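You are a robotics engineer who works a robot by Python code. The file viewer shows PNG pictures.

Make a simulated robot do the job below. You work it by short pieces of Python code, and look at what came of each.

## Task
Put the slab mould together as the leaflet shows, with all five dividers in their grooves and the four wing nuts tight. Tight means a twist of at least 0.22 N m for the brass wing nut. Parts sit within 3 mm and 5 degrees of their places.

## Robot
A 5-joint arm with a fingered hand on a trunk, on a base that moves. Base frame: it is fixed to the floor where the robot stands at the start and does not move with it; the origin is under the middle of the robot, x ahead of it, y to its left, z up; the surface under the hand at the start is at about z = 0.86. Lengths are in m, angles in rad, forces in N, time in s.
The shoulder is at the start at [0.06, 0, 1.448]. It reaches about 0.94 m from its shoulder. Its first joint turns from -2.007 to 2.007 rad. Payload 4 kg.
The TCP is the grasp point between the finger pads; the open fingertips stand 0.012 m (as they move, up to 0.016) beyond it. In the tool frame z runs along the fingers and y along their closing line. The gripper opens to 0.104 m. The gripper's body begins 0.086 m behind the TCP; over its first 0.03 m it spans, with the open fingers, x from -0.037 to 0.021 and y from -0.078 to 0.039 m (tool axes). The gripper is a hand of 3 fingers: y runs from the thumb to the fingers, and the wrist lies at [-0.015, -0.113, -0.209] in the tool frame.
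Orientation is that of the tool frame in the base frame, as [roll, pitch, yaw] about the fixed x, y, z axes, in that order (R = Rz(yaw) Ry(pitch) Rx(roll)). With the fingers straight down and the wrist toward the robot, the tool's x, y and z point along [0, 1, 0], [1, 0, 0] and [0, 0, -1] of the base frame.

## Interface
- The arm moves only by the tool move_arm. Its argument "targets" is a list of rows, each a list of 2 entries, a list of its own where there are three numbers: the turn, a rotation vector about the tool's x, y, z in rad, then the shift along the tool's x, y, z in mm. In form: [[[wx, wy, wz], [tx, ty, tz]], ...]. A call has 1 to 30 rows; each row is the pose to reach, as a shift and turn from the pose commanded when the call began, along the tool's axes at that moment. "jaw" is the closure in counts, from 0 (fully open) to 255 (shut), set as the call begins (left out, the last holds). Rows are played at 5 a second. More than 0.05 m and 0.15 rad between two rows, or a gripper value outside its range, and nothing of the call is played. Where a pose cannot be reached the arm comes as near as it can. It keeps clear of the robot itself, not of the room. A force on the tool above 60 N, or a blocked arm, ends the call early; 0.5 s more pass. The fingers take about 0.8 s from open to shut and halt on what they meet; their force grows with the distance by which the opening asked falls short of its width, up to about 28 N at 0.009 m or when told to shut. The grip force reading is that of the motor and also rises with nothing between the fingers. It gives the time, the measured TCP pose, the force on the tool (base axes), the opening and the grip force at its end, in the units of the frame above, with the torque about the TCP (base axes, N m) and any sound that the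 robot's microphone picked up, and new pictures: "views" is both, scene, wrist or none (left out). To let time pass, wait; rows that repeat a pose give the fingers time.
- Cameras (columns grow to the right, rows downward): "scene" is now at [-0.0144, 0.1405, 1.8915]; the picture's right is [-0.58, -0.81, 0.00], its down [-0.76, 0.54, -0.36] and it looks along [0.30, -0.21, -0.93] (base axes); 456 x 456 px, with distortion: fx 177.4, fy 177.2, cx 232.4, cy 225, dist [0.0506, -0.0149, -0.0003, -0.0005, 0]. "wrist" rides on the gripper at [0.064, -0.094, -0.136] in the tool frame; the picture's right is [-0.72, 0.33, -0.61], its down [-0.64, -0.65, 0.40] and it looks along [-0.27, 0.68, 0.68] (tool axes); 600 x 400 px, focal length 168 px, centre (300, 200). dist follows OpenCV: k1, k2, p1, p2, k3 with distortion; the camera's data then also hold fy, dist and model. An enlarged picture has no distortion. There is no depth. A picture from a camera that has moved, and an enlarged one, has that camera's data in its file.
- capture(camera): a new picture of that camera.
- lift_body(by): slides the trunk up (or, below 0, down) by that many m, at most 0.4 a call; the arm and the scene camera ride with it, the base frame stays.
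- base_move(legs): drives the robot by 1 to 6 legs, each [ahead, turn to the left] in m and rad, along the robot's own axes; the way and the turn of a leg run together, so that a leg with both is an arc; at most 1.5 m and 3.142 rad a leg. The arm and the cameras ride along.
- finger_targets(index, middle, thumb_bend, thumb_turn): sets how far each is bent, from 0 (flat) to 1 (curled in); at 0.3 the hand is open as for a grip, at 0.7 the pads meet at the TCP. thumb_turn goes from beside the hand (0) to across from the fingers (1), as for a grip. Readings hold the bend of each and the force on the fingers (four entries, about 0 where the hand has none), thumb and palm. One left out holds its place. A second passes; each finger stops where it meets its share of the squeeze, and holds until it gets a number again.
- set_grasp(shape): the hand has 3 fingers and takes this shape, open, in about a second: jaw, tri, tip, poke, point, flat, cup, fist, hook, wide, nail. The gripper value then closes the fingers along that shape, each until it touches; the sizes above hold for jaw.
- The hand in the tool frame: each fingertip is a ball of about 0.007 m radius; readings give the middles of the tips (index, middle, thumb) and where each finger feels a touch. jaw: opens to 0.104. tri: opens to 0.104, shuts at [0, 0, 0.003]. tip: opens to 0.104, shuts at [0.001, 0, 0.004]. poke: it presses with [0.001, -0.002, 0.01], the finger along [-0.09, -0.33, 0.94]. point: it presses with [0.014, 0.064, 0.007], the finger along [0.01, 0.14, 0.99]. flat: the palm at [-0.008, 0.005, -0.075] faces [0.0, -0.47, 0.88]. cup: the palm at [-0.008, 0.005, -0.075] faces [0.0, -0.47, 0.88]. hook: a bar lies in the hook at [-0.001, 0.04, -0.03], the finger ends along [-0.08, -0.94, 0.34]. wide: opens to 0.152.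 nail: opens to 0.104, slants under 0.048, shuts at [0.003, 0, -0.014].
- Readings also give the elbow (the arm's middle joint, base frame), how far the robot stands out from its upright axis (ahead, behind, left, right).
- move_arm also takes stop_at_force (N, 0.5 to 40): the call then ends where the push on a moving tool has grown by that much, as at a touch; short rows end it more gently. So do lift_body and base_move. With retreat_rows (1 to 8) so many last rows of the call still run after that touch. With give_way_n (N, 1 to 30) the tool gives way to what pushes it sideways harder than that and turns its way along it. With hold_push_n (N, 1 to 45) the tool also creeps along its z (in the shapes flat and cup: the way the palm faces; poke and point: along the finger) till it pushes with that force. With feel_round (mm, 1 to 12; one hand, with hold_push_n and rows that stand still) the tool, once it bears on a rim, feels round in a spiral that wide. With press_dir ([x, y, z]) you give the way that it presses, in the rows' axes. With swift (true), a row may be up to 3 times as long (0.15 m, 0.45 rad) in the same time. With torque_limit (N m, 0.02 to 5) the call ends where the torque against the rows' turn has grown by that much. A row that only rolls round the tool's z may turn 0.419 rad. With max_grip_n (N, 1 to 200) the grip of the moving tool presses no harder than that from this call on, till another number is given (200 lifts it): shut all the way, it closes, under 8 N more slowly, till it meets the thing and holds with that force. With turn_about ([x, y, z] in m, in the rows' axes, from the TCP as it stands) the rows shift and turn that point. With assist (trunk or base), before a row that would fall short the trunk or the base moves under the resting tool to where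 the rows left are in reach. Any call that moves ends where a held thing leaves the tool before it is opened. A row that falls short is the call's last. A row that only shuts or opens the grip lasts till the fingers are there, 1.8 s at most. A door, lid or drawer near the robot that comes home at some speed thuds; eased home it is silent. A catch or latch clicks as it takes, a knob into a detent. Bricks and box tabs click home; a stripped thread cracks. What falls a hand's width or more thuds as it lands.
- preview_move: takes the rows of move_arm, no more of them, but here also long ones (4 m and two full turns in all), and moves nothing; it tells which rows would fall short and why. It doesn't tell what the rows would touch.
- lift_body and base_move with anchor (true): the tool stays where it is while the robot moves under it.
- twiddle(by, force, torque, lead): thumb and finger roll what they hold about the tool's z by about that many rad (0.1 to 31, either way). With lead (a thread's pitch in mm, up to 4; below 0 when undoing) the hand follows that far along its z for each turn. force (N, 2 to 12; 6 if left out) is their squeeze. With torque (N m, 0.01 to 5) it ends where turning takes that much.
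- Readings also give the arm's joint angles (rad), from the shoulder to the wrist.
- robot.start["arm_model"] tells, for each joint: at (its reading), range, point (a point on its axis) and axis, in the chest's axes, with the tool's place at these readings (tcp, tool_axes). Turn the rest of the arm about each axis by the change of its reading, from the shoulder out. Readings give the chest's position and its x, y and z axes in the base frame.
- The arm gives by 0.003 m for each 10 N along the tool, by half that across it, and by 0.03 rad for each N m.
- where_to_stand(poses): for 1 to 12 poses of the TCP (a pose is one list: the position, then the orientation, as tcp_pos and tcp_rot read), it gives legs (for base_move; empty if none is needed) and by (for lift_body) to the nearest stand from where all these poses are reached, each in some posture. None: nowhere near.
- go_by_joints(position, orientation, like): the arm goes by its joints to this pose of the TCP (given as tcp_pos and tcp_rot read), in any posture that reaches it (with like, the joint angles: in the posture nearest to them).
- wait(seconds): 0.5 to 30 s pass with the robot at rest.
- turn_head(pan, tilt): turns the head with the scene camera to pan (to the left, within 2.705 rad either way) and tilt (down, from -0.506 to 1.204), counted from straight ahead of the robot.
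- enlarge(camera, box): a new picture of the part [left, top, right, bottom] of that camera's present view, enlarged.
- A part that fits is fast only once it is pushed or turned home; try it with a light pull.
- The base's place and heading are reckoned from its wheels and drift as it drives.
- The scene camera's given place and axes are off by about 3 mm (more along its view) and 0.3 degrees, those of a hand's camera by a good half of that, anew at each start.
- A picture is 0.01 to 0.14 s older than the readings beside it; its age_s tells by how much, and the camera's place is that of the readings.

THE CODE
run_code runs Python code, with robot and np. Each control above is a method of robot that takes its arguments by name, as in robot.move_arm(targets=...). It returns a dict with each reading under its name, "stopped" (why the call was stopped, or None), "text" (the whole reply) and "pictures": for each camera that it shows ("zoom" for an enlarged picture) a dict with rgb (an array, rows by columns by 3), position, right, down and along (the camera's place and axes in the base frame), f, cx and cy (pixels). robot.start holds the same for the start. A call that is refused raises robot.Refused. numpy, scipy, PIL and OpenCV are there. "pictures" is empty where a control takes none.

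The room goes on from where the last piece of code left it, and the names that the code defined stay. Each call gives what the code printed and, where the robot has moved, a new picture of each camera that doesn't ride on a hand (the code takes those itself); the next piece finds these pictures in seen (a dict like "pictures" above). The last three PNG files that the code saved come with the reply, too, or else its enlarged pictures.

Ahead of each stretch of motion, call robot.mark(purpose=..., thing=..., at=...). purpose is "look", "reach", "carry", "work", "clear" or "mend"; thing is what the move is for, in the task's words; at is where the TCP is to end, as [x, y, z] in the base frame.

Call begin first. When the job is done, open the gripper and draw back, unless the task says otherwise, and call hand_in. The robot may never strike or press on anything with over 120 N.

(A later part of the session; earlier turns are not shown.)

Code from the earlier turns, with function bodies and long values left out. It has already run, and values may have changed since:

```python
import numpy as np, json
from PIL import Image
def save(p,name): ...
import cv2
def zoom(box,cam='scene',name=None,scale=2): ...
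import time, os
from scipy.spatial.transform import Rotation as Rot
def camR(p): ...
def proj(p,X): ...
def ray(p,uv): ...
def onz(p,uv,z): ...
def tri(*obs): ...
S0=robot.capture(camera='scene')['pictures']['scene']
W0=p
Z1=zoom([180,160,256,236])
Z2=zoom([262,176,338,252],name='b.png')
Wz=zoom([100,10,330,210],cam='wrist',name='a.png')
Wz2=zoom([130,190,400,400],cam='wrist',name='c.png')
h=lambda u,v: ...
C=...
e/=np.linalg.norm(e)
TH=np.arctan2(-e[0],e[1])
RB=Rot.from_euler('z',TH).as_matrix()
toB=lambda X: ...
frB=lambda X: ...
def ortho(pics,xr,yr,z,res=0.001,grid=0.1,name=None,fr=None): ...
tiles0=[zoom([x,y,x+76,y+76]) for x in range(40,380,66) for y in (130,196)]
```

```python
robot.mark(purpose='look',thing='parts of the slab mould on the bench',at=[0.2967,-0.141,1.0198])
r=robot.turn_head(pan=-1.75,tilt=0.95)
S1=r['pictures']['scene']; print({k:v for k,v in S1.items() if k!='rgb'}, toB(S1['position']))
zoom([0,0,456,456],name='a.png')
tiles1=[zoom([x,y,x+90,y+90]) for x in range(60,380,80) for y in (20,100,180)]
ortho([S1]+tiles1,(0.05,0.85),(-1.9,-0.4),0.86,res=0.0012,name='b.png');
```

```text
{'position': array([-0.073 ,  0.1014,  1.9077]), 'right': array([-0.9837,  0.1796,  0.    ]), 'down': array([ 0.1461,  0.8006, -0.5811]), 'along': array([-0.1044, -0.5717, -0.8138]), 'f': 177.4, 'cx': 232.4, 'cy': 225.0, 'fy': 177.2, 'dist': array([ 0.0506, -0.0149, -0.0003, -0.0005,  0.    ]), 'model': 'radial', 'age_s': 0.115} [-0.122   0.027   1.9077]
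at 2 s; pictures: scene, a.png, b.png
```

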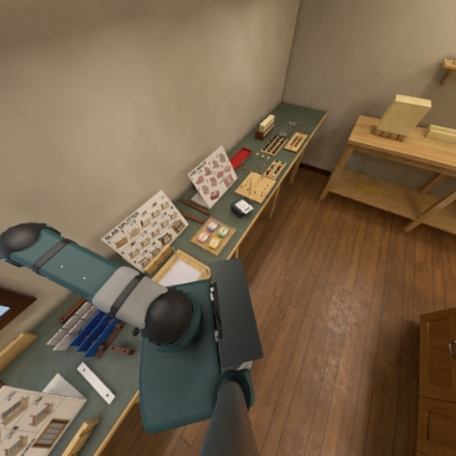

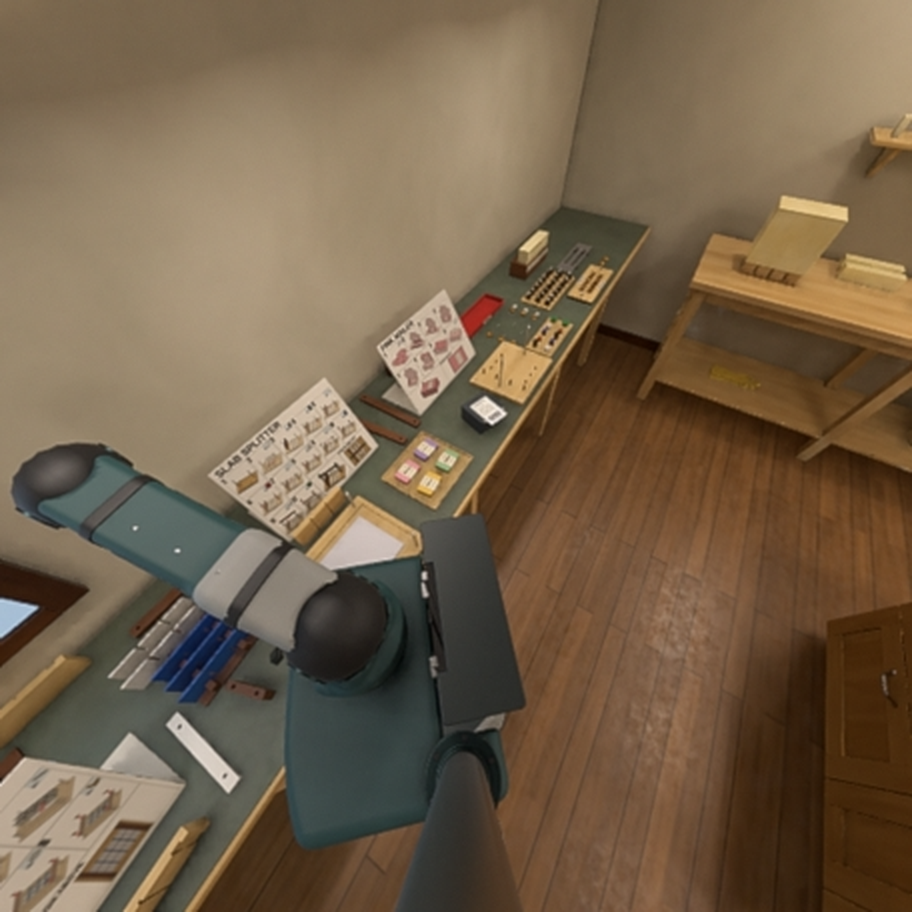

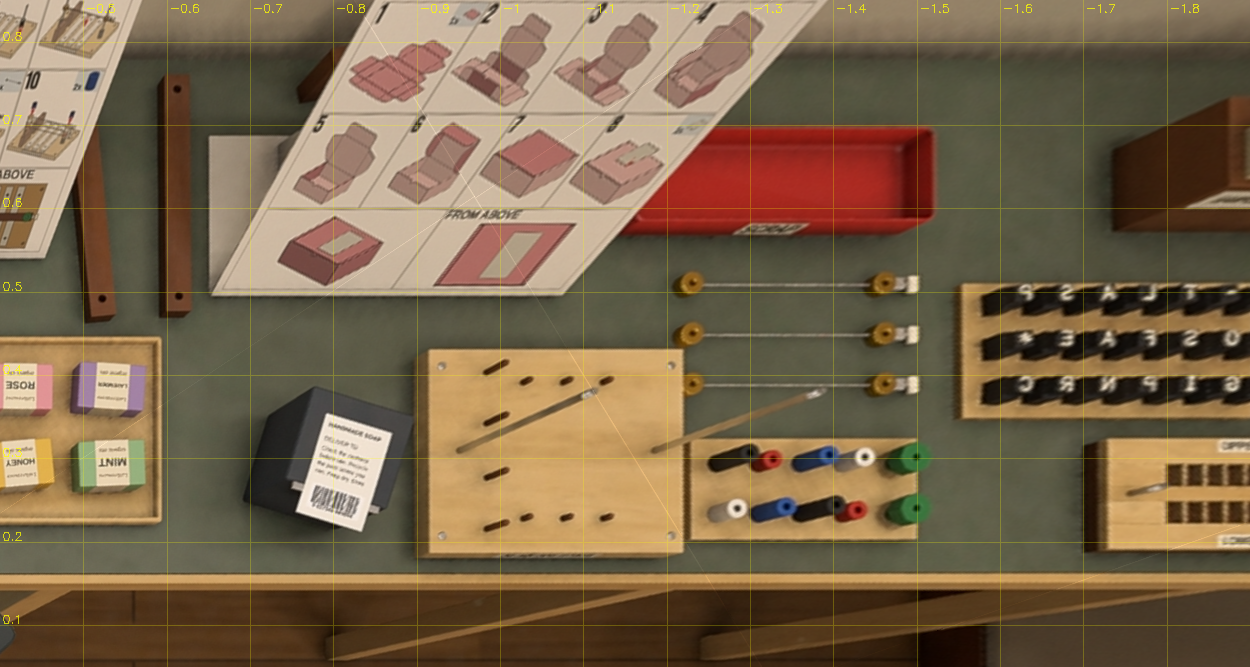

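```python
zA=zoom([170,180,246,256],name='c.png')
zB=zoom([190,220,290,320],name='b.png')
r=robot.turn_head(pan=1.0,tilt=1.2)
S2=r['pictures']['scene']; print({k:v for k,v in S2.items() if k!='rgb'}, toB(S2['position']))
zC=zoom([140,170,380,410],name='a.png')
```

```text
{'position': array([-0.0299,  0.2199,  1.8915]), 'right': array([ 0.8423, -0.5391,  0.    ]), 'down': array([-0.5027, -0.7855, -0.361 ]), 'along': array([ 0.1946,  0.3041, -0.9326]), 'f': 177.4, 'cx': 232.4, 'cy': 225.0, 'fy': 177.2, 'dist': array([ 0.0506, -0.0149, -0.0003, -0.0005,  0.    ]), 'model': 'radial', 'age_s': 0.119} [-0.1687  0.1441  1.8915]
at 5 s; pictures: scene, c.png, b.png, a.png
```

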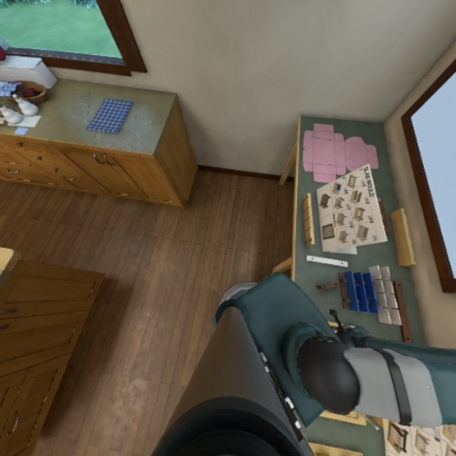

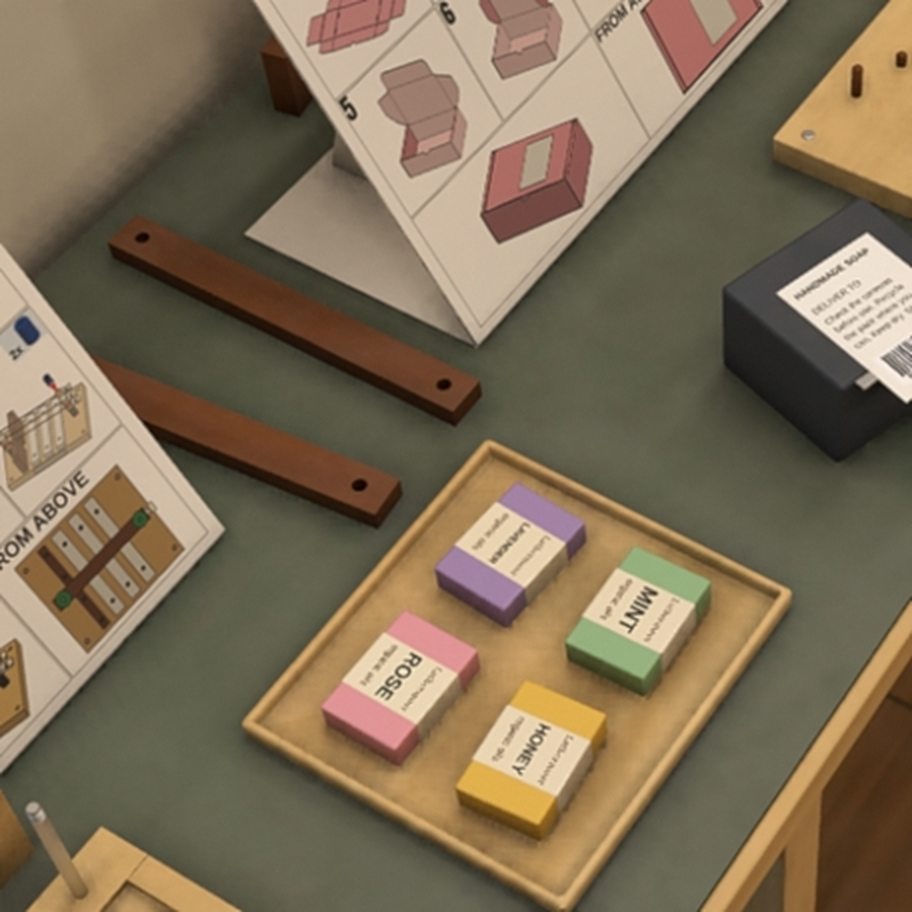

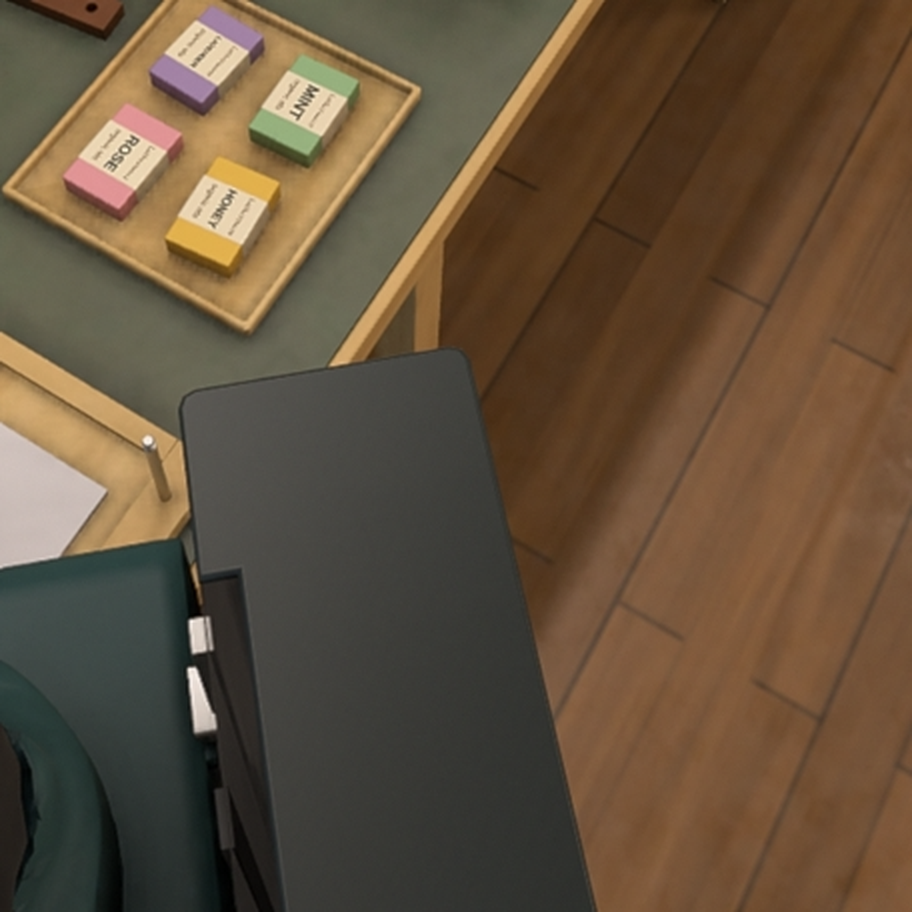

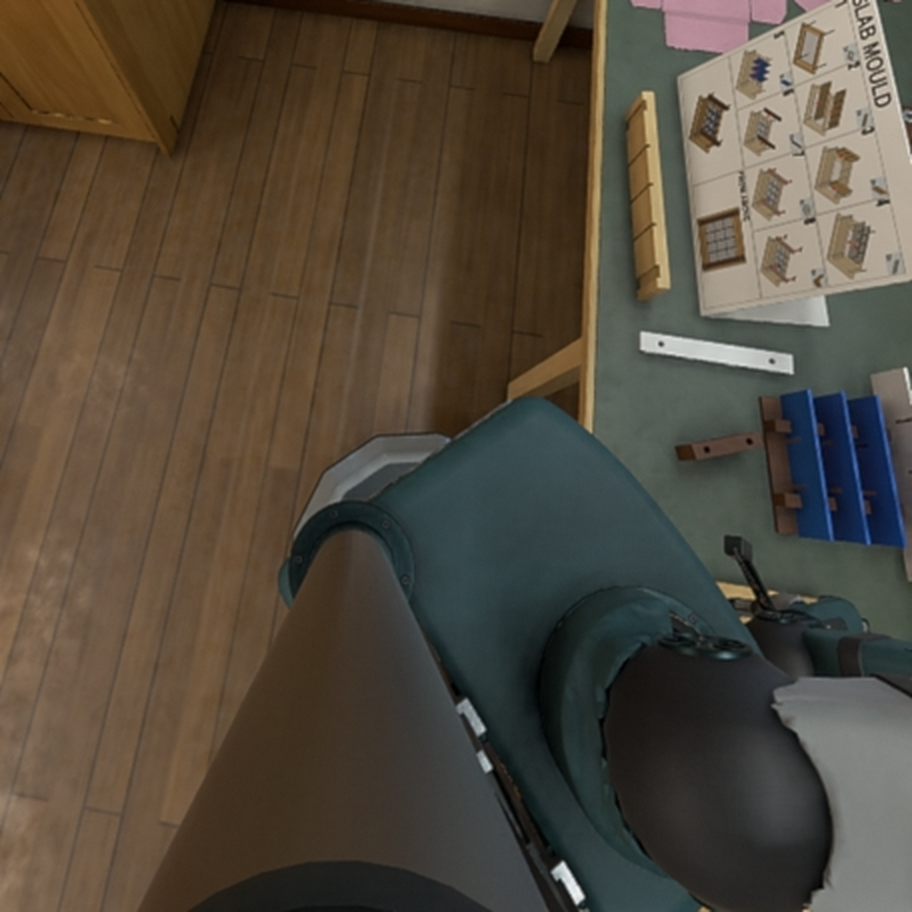

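```python
for z in (0.2,0.3):
    print('base outline z',z,[onz(zC,h(*uv),z)[:2].round(3).tolist() for uv in [(295,532),(325,473),(376,436),(443,435),(505,403)]])
    print('front',[onz(W0,h(*uv),z)[:2].round(3).tolist() for uv in [(0,785),(70,712),(85,700)]])
for uv in [(508,388),(510,400),(534,58),(548,62),(170,155)]:
    print('floor',uv,toB(onz(zC,h(*uv),0)))
# column top corners
print('col',tri((S0,(316,248)),(zB,h(183,397))),tri((S0,(343,275)),(zB,h(463,351))))
print('plat',tri((S0,(191,266)),(zC,h(535,397))),tri((S0,(298,252)),(zB,h(175,541))))
# leaflet
zD=zoom([310,150,420,260],name='a.png')
zE=zoom([300,240,440,380],name='b.png')
# leg right azimuth
for uv in [(416,290),(442,245),(415,350),(439,346)]:
    d=toB(ray(zB,h(*uv))); o=toB(zB['position']); print(uv,[(o+d*(x-o[0])/d[0]).round(3) for x in (0.19,0.23)])
```

```text
base outline z 0.2 [[-0.196, 0.202], [-0.075, 0.271], [0.068, 0.275], [0.201, 0.193], [0.367, 0.172]]
front [[0.094, 0.223], [0.156, 0.19], [0.166, 0.181]]
base outline z 0.3 [[-0.186, 0.203], [-0.072, 0.268], [0.062, 0.272], [0.188, 0.194], [0.344, 0.175]]
front [[0.11, 0.196], [0.166, 0.166], [0.175, 0.158]]
floor (508, 388) [0.2029 0.4406 0.    ]
floor (510, 400) [0.2106 0.4102 0.    ]
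floor (534, 58) [0.2037 1.4928 0.    ]
floor (548, 62) [0.2491 1.4848 0.    ]
floor (170, 155) [-0.8661  0.9698  0.    ]
col (array([-0.0484, -0.1179,  1.4127]), [0.0037, 0.0037]) (array([-0.1403, -0.122 ,  1.4085]), [0.0011, 0.0011])
plat (array([0.1216, 0.1959, 1.3454]), [0.0011, 0.0011]) (array([-0.033 , -0.1067,  1.3221]), [0.0006, 0.0006])
(416, 290) [array([ 0.19 , -0.532,  0.657]), array([ 0.23 , -0.604,  0.496])]
(442, 245) [array([ 0.19 , -0.575,  0.668]), array([ 0.23 , -0.653,  0.509])]
(415, 350) [array([ 0.19 , -0.534,  0.534]), array([ 0.23 , -0.606,  0.358])]
(439, 346) [array([ 0.19 , -0.581,  0.456]), array([ 0.23 , -0.659,  0.27 ])]
at 5 s; pictures: a.png, b.png
```

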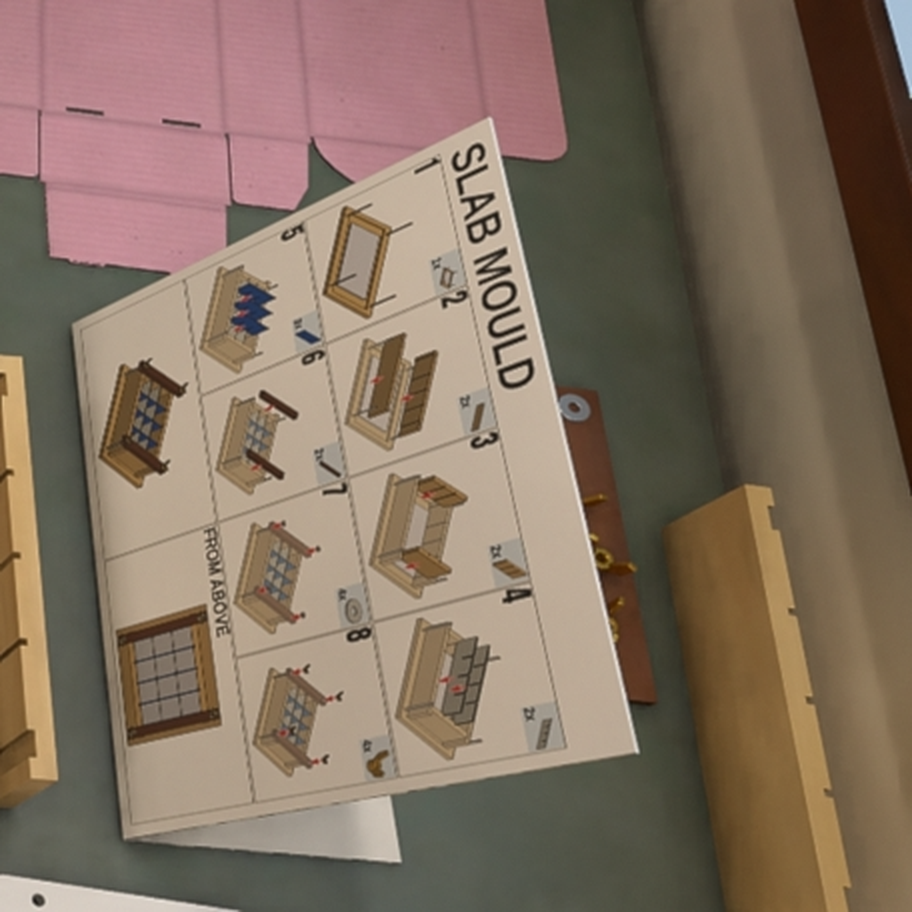

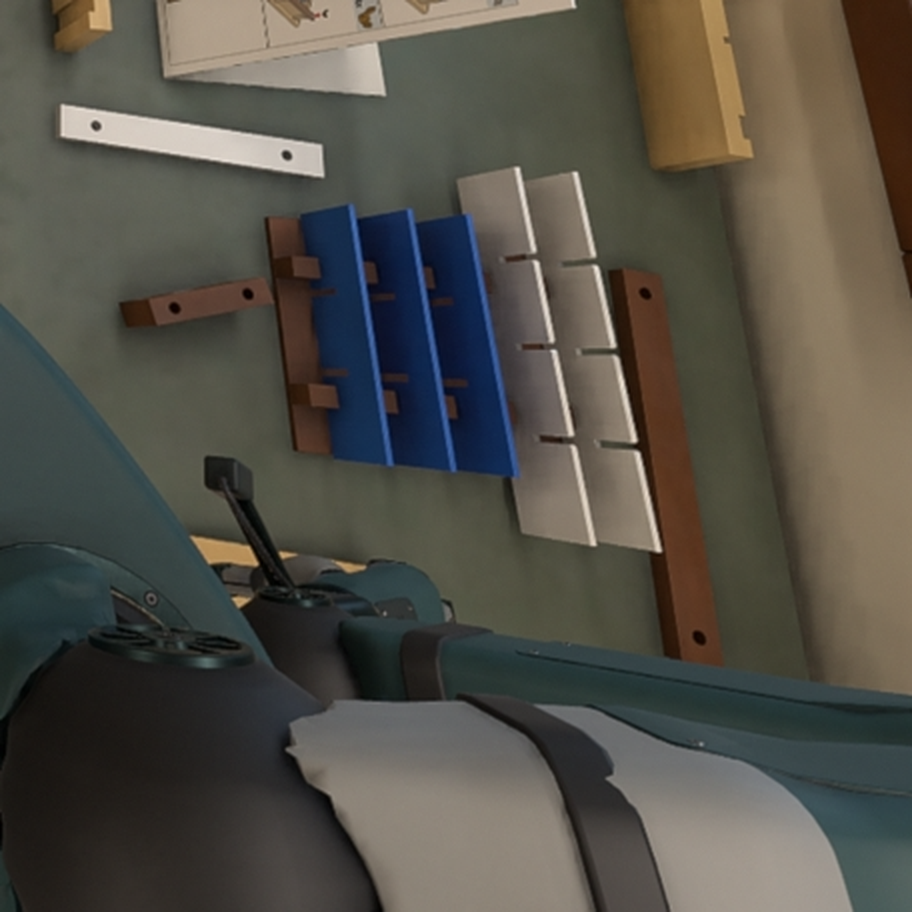

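```python
def best_tile(tiles,X):
    b=None
    for t in tiles:
        uv=proj(t,X); d=np.abs(uv-228).max()
        if b is None or d<b[0]: b=(d,t,uv)
    return b[1],b[2]
def from_ortho(xB,yB,z=0.86,tiles=tiles0):
    return best_tile(tiles,frB([xB,yB,z]))
for nm,o,uv in [('leafTR',(0.656,0.604),(637,752)),('leafTL',(0.614,1.166),(490,119)),('leafBR',(0.313,0.465),(124,838)),('leafBL',(0.281,0.884),(72,327)),('washer',(0.669,0.870),(574,408)),('B top front L',(0.786,0.825),(746,486))]:
    X,res=tri(from_ortho(*o),(zD,h(*uv))); print(nm,toB(X),res)
print('B',[toB(onz(zE,h(*uv),0.86)) for uv in [(655,170)]], toB(onz(zD,h(665,528),0.86)))
print('bar1',[toB(onz(zE,h(*uv),0.878)) for uv in [(645,293),(699,637)]])
print('bar3',[toB(onz(zA,h(*uv),0.878)) for uv in [(142,237),(444,384),(360,485)]])

AM=robot.start['arm_model']
JI=[0,1,3,5,6]
Q0=np.array(AM['at'])[JI]; JP=np.array(AM['point'])[JI]; JA=np.array(AM['axis'])[JI]; JA/=np.linalg.norm(JA,axis=1)[:,None]
JR=np.array(AM['range'])[JI]
T0=np.eye(4); u,s,vt=np.linalg.svd(np.array(AM['tool_axes']).T); T0[:3,:3]=u@vt; T0[:3,3]=AM['tcp']
def screw(a,p,t):
    R=Rot.from_rotvec(a*t).as_matrix(); T=np.eye(4); T[:3,:3]=R; T[:3,3]=p-R@p; return T
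def fk(q,pts=False):
    T=np.eye(4); P=[]
    for i in range(5):
        P.append(T[:3,:3]@JP[i]+T[:3,3]); T=T@screw(JA[i],JP[i],q[i]-Q0[i])
    return (T@T0,P) if pts else T@T0
print(fk(np.zeros(5),True))
print(T0[:3,:3].T@JA[4], T0[:3,:3].T@(JP[3]-T0[:3,3]), T0[:3,:3].T@(JP[4]-T0[:3,3]))
r=robot.preview_move(targets=[[[0,0,0],[0,0,-20]],[[0,0,0.1],[0,0,-20]],[[0,0,0],[50,0,-20]],[[0,0,0],[5,0,-20]]])
print(r)
```

```text
leafTR [0.4389 0.4585 1.1534] [0.0009, 0.0009]
leafTL [0.4123 0.8655 1.148 ] [0.0013, 0.0013]
leafBR [0.2916 0.4458 0.9105] [0.0013, 0.0013]
leafBL [0.2591 0.84   0.9149] [0.0019, 0.0019]
washer [0.6256 0.8264 0.9165] [0.0011, 0.0011]
B top front L [0.6738 0.7328 0.9886] [0.0012, 0.0012]
B [array([0.7269, 0.4442, 0.86  ])] [0.7254 0.7686 0.86  ]
bar1 [array([0.6867, 0.3354, 0.878 ]), array([0.6863, 0.0909, 0.878 ])]
bar3 [array([ 0.7295, -0.6018,  0.878 ]), array([ 0.485 , -0.6037,  0.878 ]), array([ 0.4815, -0.5132,  0.878 ])]
(array([[-0.    , -0.7987,  0.6017,  0.0952],
       [ 1.    , -0.    ,  0.    ,  0.0151],
       [-0.    ,  0.6017,  0.7987,  0.9295],
       [ 0.    ,  0.    ,  0.    ,  1.    ]]), [array([ 0.06  ,  0.    , -0.0999]), array([0.06  , 0.    , 0.0001]), array([ 0.0974, -0.0001,  0.3394]), array([ 0.06 , -0.   ,  0.694]), array([ 0.06  , -0.0001,  0.764 ])])
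[-0.      0.6018  0.7987] [-0.0151 -0.1135 -0.2093] [-0.0151 -0.0714 -0.1534]
{'stopped': None, 'text': 'would fall short: row 1, 2, 3, 4 (row 1: joint 3 at its end (1 is at the shoulder); short by 0.018 m and 0.0 rad; no clear posture reaches the last pose from here; it does with the tool turned by [0.14, 0.209, 0.0] rad about the base axes; with assist the robot looks for a place from which the rows are in reach)\nfingertips at the last pose, as now bent (base frame): [[0.35, -0.165, 1.036], [0.342, -0.179, 1.035], [0.25, -0.104, 1.037]]', 'would fall short': 'row 1, 2, 3, 4 (row 1: joint 3 at its end (1 is at the shoulder); short by 0.018 m and 0.0 rad; no clear posture reaches the last pose from here; it does with the tool turned by [0.14, 0.209, 0.0] rad about the base axes; with assist the robot looks for a place from which the rows are in reach)', 'fingertips at the last pose, as now bent (base frame)': [[0.35, -0.165, 1.036], [0.342, -0.179, 1.035], [0.25, -0.104, 1.037]], 'pictures': {}}
at 5 s; pictures: scene
```

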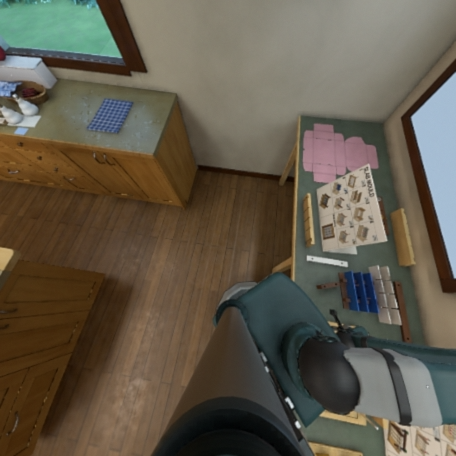

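```python
lib = r'''
import numpy as np, cv2
from scipy.spatial.transform import Rotation as Rot
from scipy.optimize import minimize, brentq
Rz=lambda a:Rot.from_euler('z',a).as_matrix()
Ry=lambda a:Rot.from_euler('y',a).as_matrix()
Rx=lambda a:Rot.from_euler('x',a).as_matrix()
wrap=lambda a:(a+np.pi)%(2*np.pi)-np.pi
D=np.pi/180
def mk(R,p):
    T=np.eye(4); T[:3,:3]=R; T[:3,3]=p; return T
inv=np.linalg.inv
def ap(T,X): return np.asarray(X,float)@T[:3,:3].T+T[:3,3]
RDOWN=np.array([[0,1,0],[1,0,0],[0,0,-1.]])
AX=np.array([0,0.6018,0.7987]); AX/=np.linalg.norm(AX)
WR=np.array([-0.0151,-0.1135,-0.2093])
RT0=np.array([[0,-AX[2],AX[1]],[1,0,0],[0,AX[1],AX[2]]])
PDOWN=np.pi-np.arcsin(AX[1])
def Rplane(pr): return Ry(pr[0])@Rz(pr[1])@RT0      # tool in arm-plane frame; pr=(pitch sum, roll)
def pr_of(R):
    a=R@AX; yaw=np.arctan2(a[1],a[0]); p=np.arccos(np.clip(a[2],-1,1))
    M=Ry(p).T@Rz(yaw).T@R@RT0.T
    return np.array([p,np.arctan2(M[1,0],M[0,0])]),yaw
def Rgrip(yaw,phi=0,theta=0):
    # closing line at heading yaw; phi>0 leans fingers toward tool +x; theta>0 leans fingers toward +y
    return Rz(yaw)@RDOWN@Rx(-theta)@Ry(phi)
def feas(p,pr,sh):
    Rp=Rplane(pr); ty=-(Rp@WR)[1]; d=np.asarray(p)[:2]-sh[:2]
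    yaw=np.arctan2(d[1],d[0])-np.arcsin(ty/np.linalg.norm(d))
    return mk(Rz(yaw)@Rp,p)
def plane_err(T,sh):
    a=T[:3,:3]@AX; w=T[:3,3]-sh; W=ap(T,WR)-sh
    return (W[0]*a[1]-W[1]*a[0])/np.linalg.norm(w[:2])
def solve_phi(p,yaw,sh,theta=0):
    return brentq(lambda f:plane_err(mk(Rgrip(yaw,f,theta),p),sh),-1.2,1.2)
L1=np.hypot(0.0374,0.3393); L2=np.hypot(0.0374,0.3546); O1=np.arctan2(0.0374,0.3393); O2=np.arctan2(-0.0374,0.3546)
def arm(T,sh,hd):
    W=ap(T,WR); pr,yaw=pr_of(T[:3,:3]); e=np.array([np.cos(yaw),np.sin(yaw),0]); d=W-sh; r=d@e; L=np.hypot(r,d[2])
    if L>L1+L2: return None,None,L
    b=np.arctan2(r,d[2]); a1=b-np.arccos((L1*L1+L*L-L2*L2)/(2*L1*L)); a2=b+np.arccos((L2*L2+L*L-L1*L1)/(2*L2*L))
    q2=a1-O1; q4=a2-O2-q2; E=sh+e*L1*np.sin(a1)+np.array([0,0,L1*np.cos(a1)])
    return np.array([wrap(hd-yaw),q2,q4,pr[0]-q2-q4,pr[1]]),E,L
def sh_of(b,z=1.447): return np.array([b[0]+0.06*np.cos(b[2]),b[1]+0.06*np.sin(b[2]),z])
# ---------- obstacles (bench frame)
def quad_dist(P,o,u,v):
    lu,lv=np.linalg.norm(u),np.linalg.norm(v); a=np.clip((P-o)@u/lu**2,0,1); b=np.clip((P-o)@v/lv**2,0,1)
    return np.linalg.norm(P-(o+a[:,None]*u+b[:,None]*v),axis=1)
A=np.array
LEAF={'mould leaflet':(A([0.313,0.465,0.86]),A([-0.032,0.419,0]),A([0.149,0.011,0.263])),
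      'splitter leaflet':(A([0.538,-0.455,0.86]),A([0,0.42,0]),A([0.149,0,0.263])),
      'mailer leaflet':(A([0.495,-1.075,0.86]),A([0,0.42,0]),A([0.149,0,0.263]))}
def body(T,E,held=None,op=0.07):
    W=ap(T,WR); s=[]
    if E is not None: s+=[(E+(W-E)*t,0.045) for t in np.linspace(0,1,10)]
    s+=[(W,0.058)]+[(ap(T,WR+AX*t),0.045) for t in (0.04,0.08,0.11)]
    s+=[(ap(T,[0.064,-0.094,-0.136]),0.022),(ap(T,[-0.005,0.008,-0.085]),0.036),(ap(T,[-0.005,-0.045,-0.09]),0.035)]
    for z in (-0.05,-0.025,0): s+=[(ap(T,[0,max(op/2+0.007,0.04*(z<-0.01)),z]),0.016),(ap(T,[0,-max(op/2+0.007,0.035*(z<-0.01)),z]),0.013)]
    if held is not None: s+=[(x,0.003) for x in ap(T,held)]
    return A([x[0] for x in s]),A([x[1] for x in s])
def clear(T,E,held=None,op=0.07):
    P,r=body(T,E,held,op); o={k:(quad_dist(P,*v)-r).min() for k,v in LEAF.items()}; o['wall']=(0.775-P[:,0]-r).min(); return o
# ---------- base
def leg_path(b,legs,n=12):
    out=[A(b,float)]
    for s,t in legs:
        b0=out[-1].copy()
        for f in np.linspace(0,1,n+1)[1:]:
            c=s*f*np.sinc(t*f/2/np.pi); out.append(b0+[c*np.cos(b0[2]+t*f/2),c*np.sin(b0[2]+t*f/2),t*f])
    return A(out)
COL=A([[-0.145,0.125],[-0.145,-0.125],[-0.045,0.125],[-0.045,-0.125]])
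LEGS=[(0.2,0.245,0.41,0.456),(0.2,0.245,-0.645,-0.598),(0.2,0.25,1.48,1.53),(-2,-0.85,0.95,2),(-3,-1.15,-1,0.4),(-1,1,1.58,2)]
def base_clear(P):
    c=[np.hypot(np.maximum(0,np.maximum(x0-P[:,0],P[:,0]-x1)),np.maximum(0,np.maximum(y0-P[:,1],P[:,1]-y1)))-0.326 for x0,x1,y0,y1 in LEGS]
    col=0.138-(P[:,0:1]+np.cos(P[:,2:3])*COL[:,0]-np.sin(P[:,2:3])*COL[:,1]).max(1)
    return np.min(c,0),col
def plan(b,goal_sh,hrange,nlegs=(1,2,3),margin=0.025,cm=0.04,extra=None,tries=30,seed=0):
    rng=np.random.default_rng(seed); best=None
    m0=min(margin,base_clear(A([b]))[0][0]-1e-3); c0=min(cm,base_clear(A([b]))[1][0]-1e-3)
    for n in nlegs:
        for k in range(tries):
            x0=np.c_[rng.uniform(-.6,.6,n),rng.uniform(-1.5,1.5,n)].ravel()
            f=lambda x:np.sqrt((x[0::2]/0.25)**2+(x[1::2]/0.7)**2+1e-4).sum()
            def eq(x): return sh_of(leg_path(b,x.reshape(-1,2),1)[-1])[:2]-A(goal_sh)[:2]
            def iq(x):
                P=leg_path(b,x.reshape(-1,2),10); c,col=base_clear(P[1:]); hm=(hrange[0]+hrange[1])/2
                o=[c-m0,col-c0,[(hrange[1]-hrange[0])/2-abs(wrap(P[-1,2]-hm))]]
                if extra is not None: o.append(extra(P))
                return np.concatenate(o)
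            r=minimize(f,x0,method='SLSQP',bounds=[(-1.5,1.5),(-3.1,3.1)]*n,constraints=[{'type':'eq','fun':eq},{'type':'ineq','fun':iq}],options={'maxiter':80})
            if np.abs(eq(r.x)).max()<1e-3 and iq(r.x).min()>-2e-3:
                c=r.fun+1.0*n
                if best is None or c<best[0]: best=(c,r.x.reshape(-1,2))
    if best is None: return None
    P=leg_path(b,best[1],30); c,col=base_clear(P)
    print('legs',best[1].round(3).tolist(),'end',P[-1,:2].round(3),'hd %.1f'%(P[-1,2]/D),'clear %.3f col %.3f cost %.1f'%(c.min(),col.min(),best[0]))
    return best[1]
'''
open('lib1.py','w').write(lib); exec(lib)
BF=mk(Rz(-TH),[0,0,0])   # reported frame -> bench frame (updated after each drive)
def Tmeas(r): return BF@mk(Rot.from_euler('xyz',r['tcp_rot']).as_matrix(),r['tcp_pos'])
def chest(r): return BF@mk(A(r['chest axes']).T,r['chest position'])
def base_of(r):
    C=chest(r); return A([C[0,3],C[1,3],np.arctan2(C[1,0]-C[0,1],C[0,0]+C[1,1])])
def sh_now(r): return sh_of(base_of(r),r['chest position'][2])
last=robot.start
T=Tmeas(last); print(T, pr_of(T[:3,:3]), PDOWN, arm(T,sh_now(last),base_of(last)[2]), last['joint angles'])
q=A([0.2,1,1,0.4,0.5]); Tq=fk(q); print(arm(Tq,A([0.06,0,0]),0))
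for f in (10,20,30,35): print(f,pr_of(Rgrip(0,f*D))[1]/D)
zoom([292,180,332,260],name='a.png'); 
t=time.time()
legs=plan(base_of(last),(-0.18,0.59),(60*D,100*D),nlegs=(2,3),tries=12); print(time.time()-t)
```

```text
[[-0.1285  0.9917 -0.0011  0.3152]
 [ 0.9917  0.1285  0.0039  0.0924]
 [ 0.004  -0.0006 -1.      1.0198]
 [ 0.      0.      0.      1.    ]] (array([2.4965, 0.0067]), np.float64(0.13420085180198713)) 2.4958716372395244 (array([ 0.5945,  1.169 ,  2.5577, -1.2303,  0.0067]), array([0.3682, 0.0829, 1.5454]), np.float64(0.27174008208527417)) [0.593, 1.176, 0.0, 2.557, 0.0, -1.237, 0.005]
(array([0.1999, 0.9999, 0.9996, 0.4004, 0.5001]), array([ 0.3596, -0.0607,  0.1519]), np.float64(0.6449060514887466))
10 12.977972104248863
20 24.414440187028355
30 33.56795581950399
35 37.27991821584831
legs [[-0.174, 1.041], [0.699, -0.057]] end [-0.172  0.531] hd 98.1 clear 0.024 col 0.040 cost 6.4
1.6938791275024414
at 5 s; pictures: a.png
```

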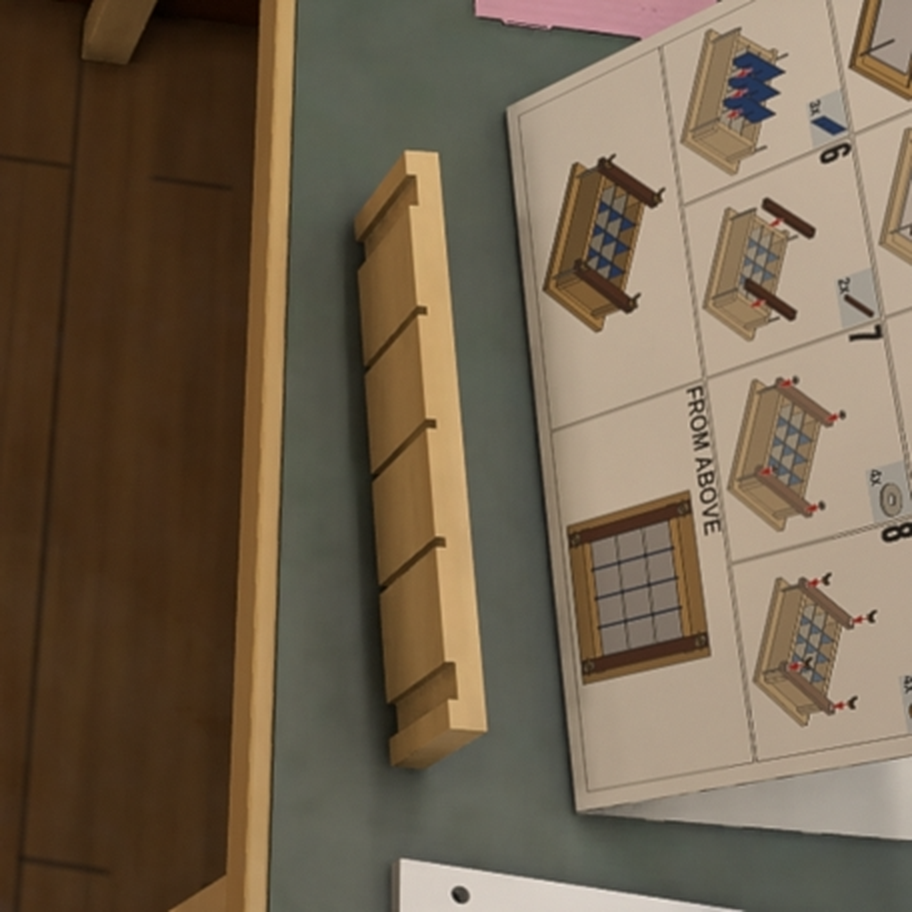

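```python
def toR(pB): return ap(inv(BF),pB).round(4).tolist()
def mark(purpose,thing,pB): robot.mark(purpose=purpose,thing=thing,at=toR(pB))
def pB(p):
    q=dict(p); q['position']=ap(BF,p['position'])
    for k in('right','down','along'): q[k]=BF[:3,:3]@A(p[k])
    return q
ident=lambda X:np.asarray(X)
def show(r,keys=('time_s','stopped','wrist_force','wrist_torque','opening','grip_force','finger forces')):
    T=Tmeas(r); b=base_of(r)
    print('tcp',T[:3,3].round(4),'rpy',(Rot.from_matrix(T[:3,:3]@RDOWN.T).as_euler('xyz')/D).round(2),'base',b[:2].round(4),'%.2f'%(b[2]/D),'chest z',r['chest position'][2],{k:r.get(k) for k in keys})
    for k in r:
        if k not in robot.start and k not in('pictures',): print('  ',k,':',r[k])
mark('reach','first long side wall',[0.22,0.63,0.92])
r=robot.base_move(legs=legs.round(4).tolist()); last=r
print(r['text']); show(r)
r=robot.turn_head(pan=-1.65,tilt=1.1); last=r
S3=pB(r['pictures']['scene'])
tiles3=[pB(zoom([x,y,x+76,y+76])) for x in range(60,420,66) for y in (110,176,242)]
ortho([S3]+tiles3,(0.05,0.85),(-0.3,1.1),0.86,name='a.png',fr=ident);
```

```text
time_s: 11.1
tcp_pos: [0.4945, 0.6766, 1.0195]
tcp_rot: [-3.142, -0.004, 1.965]
wrist_force: [-0.4, -0.5, 0.6]
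wrist_torque: [0.03, -0.01, 0.0]
opening: 0.1035
grip_force: 0.1
shape: jaw
bend: [0.3, 0.3, 0.3, 0.97]
finger forces: [0.1, 0.0, 0.0, 0.1, 0.1, 0.0]
fingertips: [[0.0062, 0.0577, 0.0026], [-0.0107, 0.0584, 0.0032], [0.0002, -0.0596, 0.0018]]
joint angles: [0.595, 1.176, 0.0, 2.557, 0.0, -1.237, 0.005]
elbow: [0.5506, 0.6842, 1.5448]
trunk travel left (down, up): [-0.961, 0.029]
robot x, y, heading: [0.2153, 0.5076, 0.994]
stands out: [0.414, 0.286, 0.326, 0.326]
chest position: [0.2152, 0.5059, 1.4486]
chest axes: [[0.5465, 0.8375, 0.0006], [-0.8375, 0.5465, 0.0], [-0.0003, -0.0005, 1.0]]
head pan, tilt: [1.002, 1.201]
tcp [-0.0816  0.8341  1.0195] rpy [ 0.23 -0.02 64.34] base [-0.1763  0.5207] 98.62 chest z 1.4486 {'time_s': 11.1, 'stopped': None, 'wrist_force': [-0.4, -0.5, 0.6], 'wrist_torque': [0.03, -0.01, 0.0], 'opening': 0.1035, 'grip_force': 0.1, 'finger forces': [0.1, 0.0, 0.0, 0.1, 0.1, 0.0]}
Traceback (most recent call last):
  File "code13", line 19, in <module>
    tiles3=[pB(zoom([x,y,x+76,y+76])) for x in range(60,420,66) for y in (110,176,242)]
               ~~~~^^^^^^^^^^^^^^^^^
  File "code2", line 4, in zoom
    r=robot.enlarge(camera=cam,box=list(map(int,box)))
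Refused: 466 is not a number from 0 to 456
at 14 s; pictures: scene, 069_zoom.png, 070_zoom.png, 071_zoom.png
```

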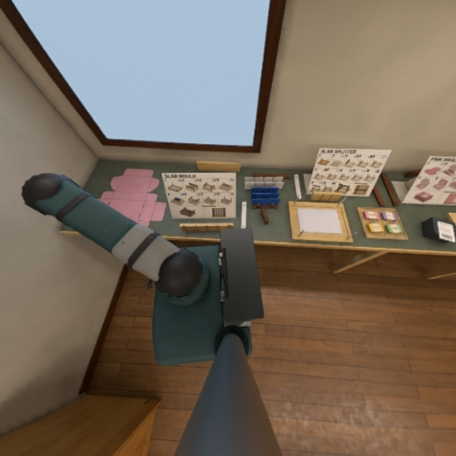

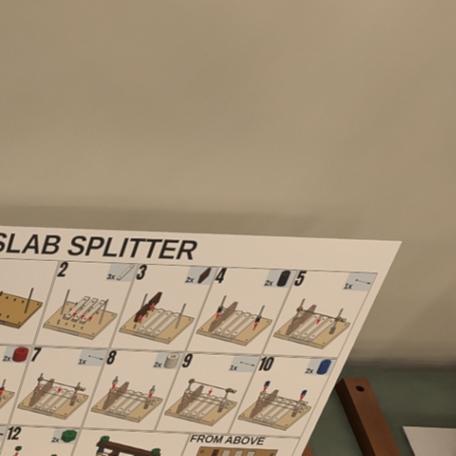

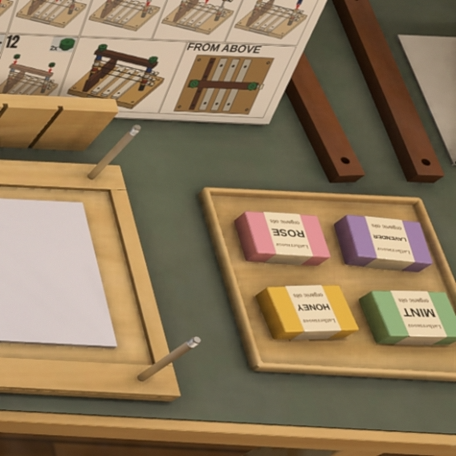

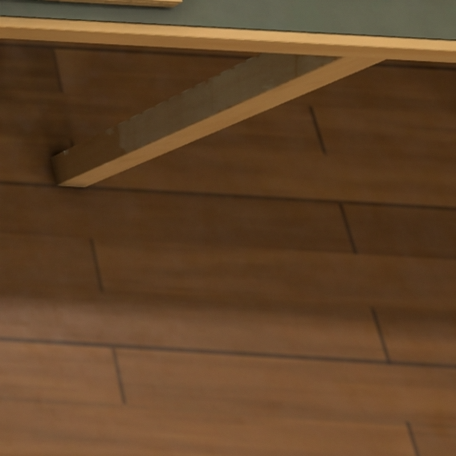

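```python
def tiles_for(S,xr,yr,z=0.86,step=66):
    P=A([[x,y,z] for x in np.linspace(*xr,12) for y in np.linspace(*yr,20)]); uv=proj(S,P)
    uv=uv[(uv>0).all(1)&(uv<456).all(1)]; o=uv.min(0)-3
    cells=sorted(set(map(tuple,((uv-o)//step).astype(int)))); out=[]
    for i,j in cells:
        x=int(np.clip(o[0]+i*step-5,0,380)); y=int(np.clip(o[1]+j*step-5,0,380)); out.append(pB(zoom([x,y,x+76,y+76])))
    return out
tiles3=tiles_for(S3,(0.1,0.85),(-0.7,1.1))
ortho([S3]+tiles3,(0.05,0.85),(-0.1,1.1),0.86,name='a.png',fr=ident)
ortho([S3]+tiles3,(0.1,0.85),(-0.7,0.4),0.878,name='b.png',fr=ident);
z3=pB(zoom([284,168,360,244],name='c.png'))
```

```text
at 14 s; pictures: a.png, b.png, c.png
```

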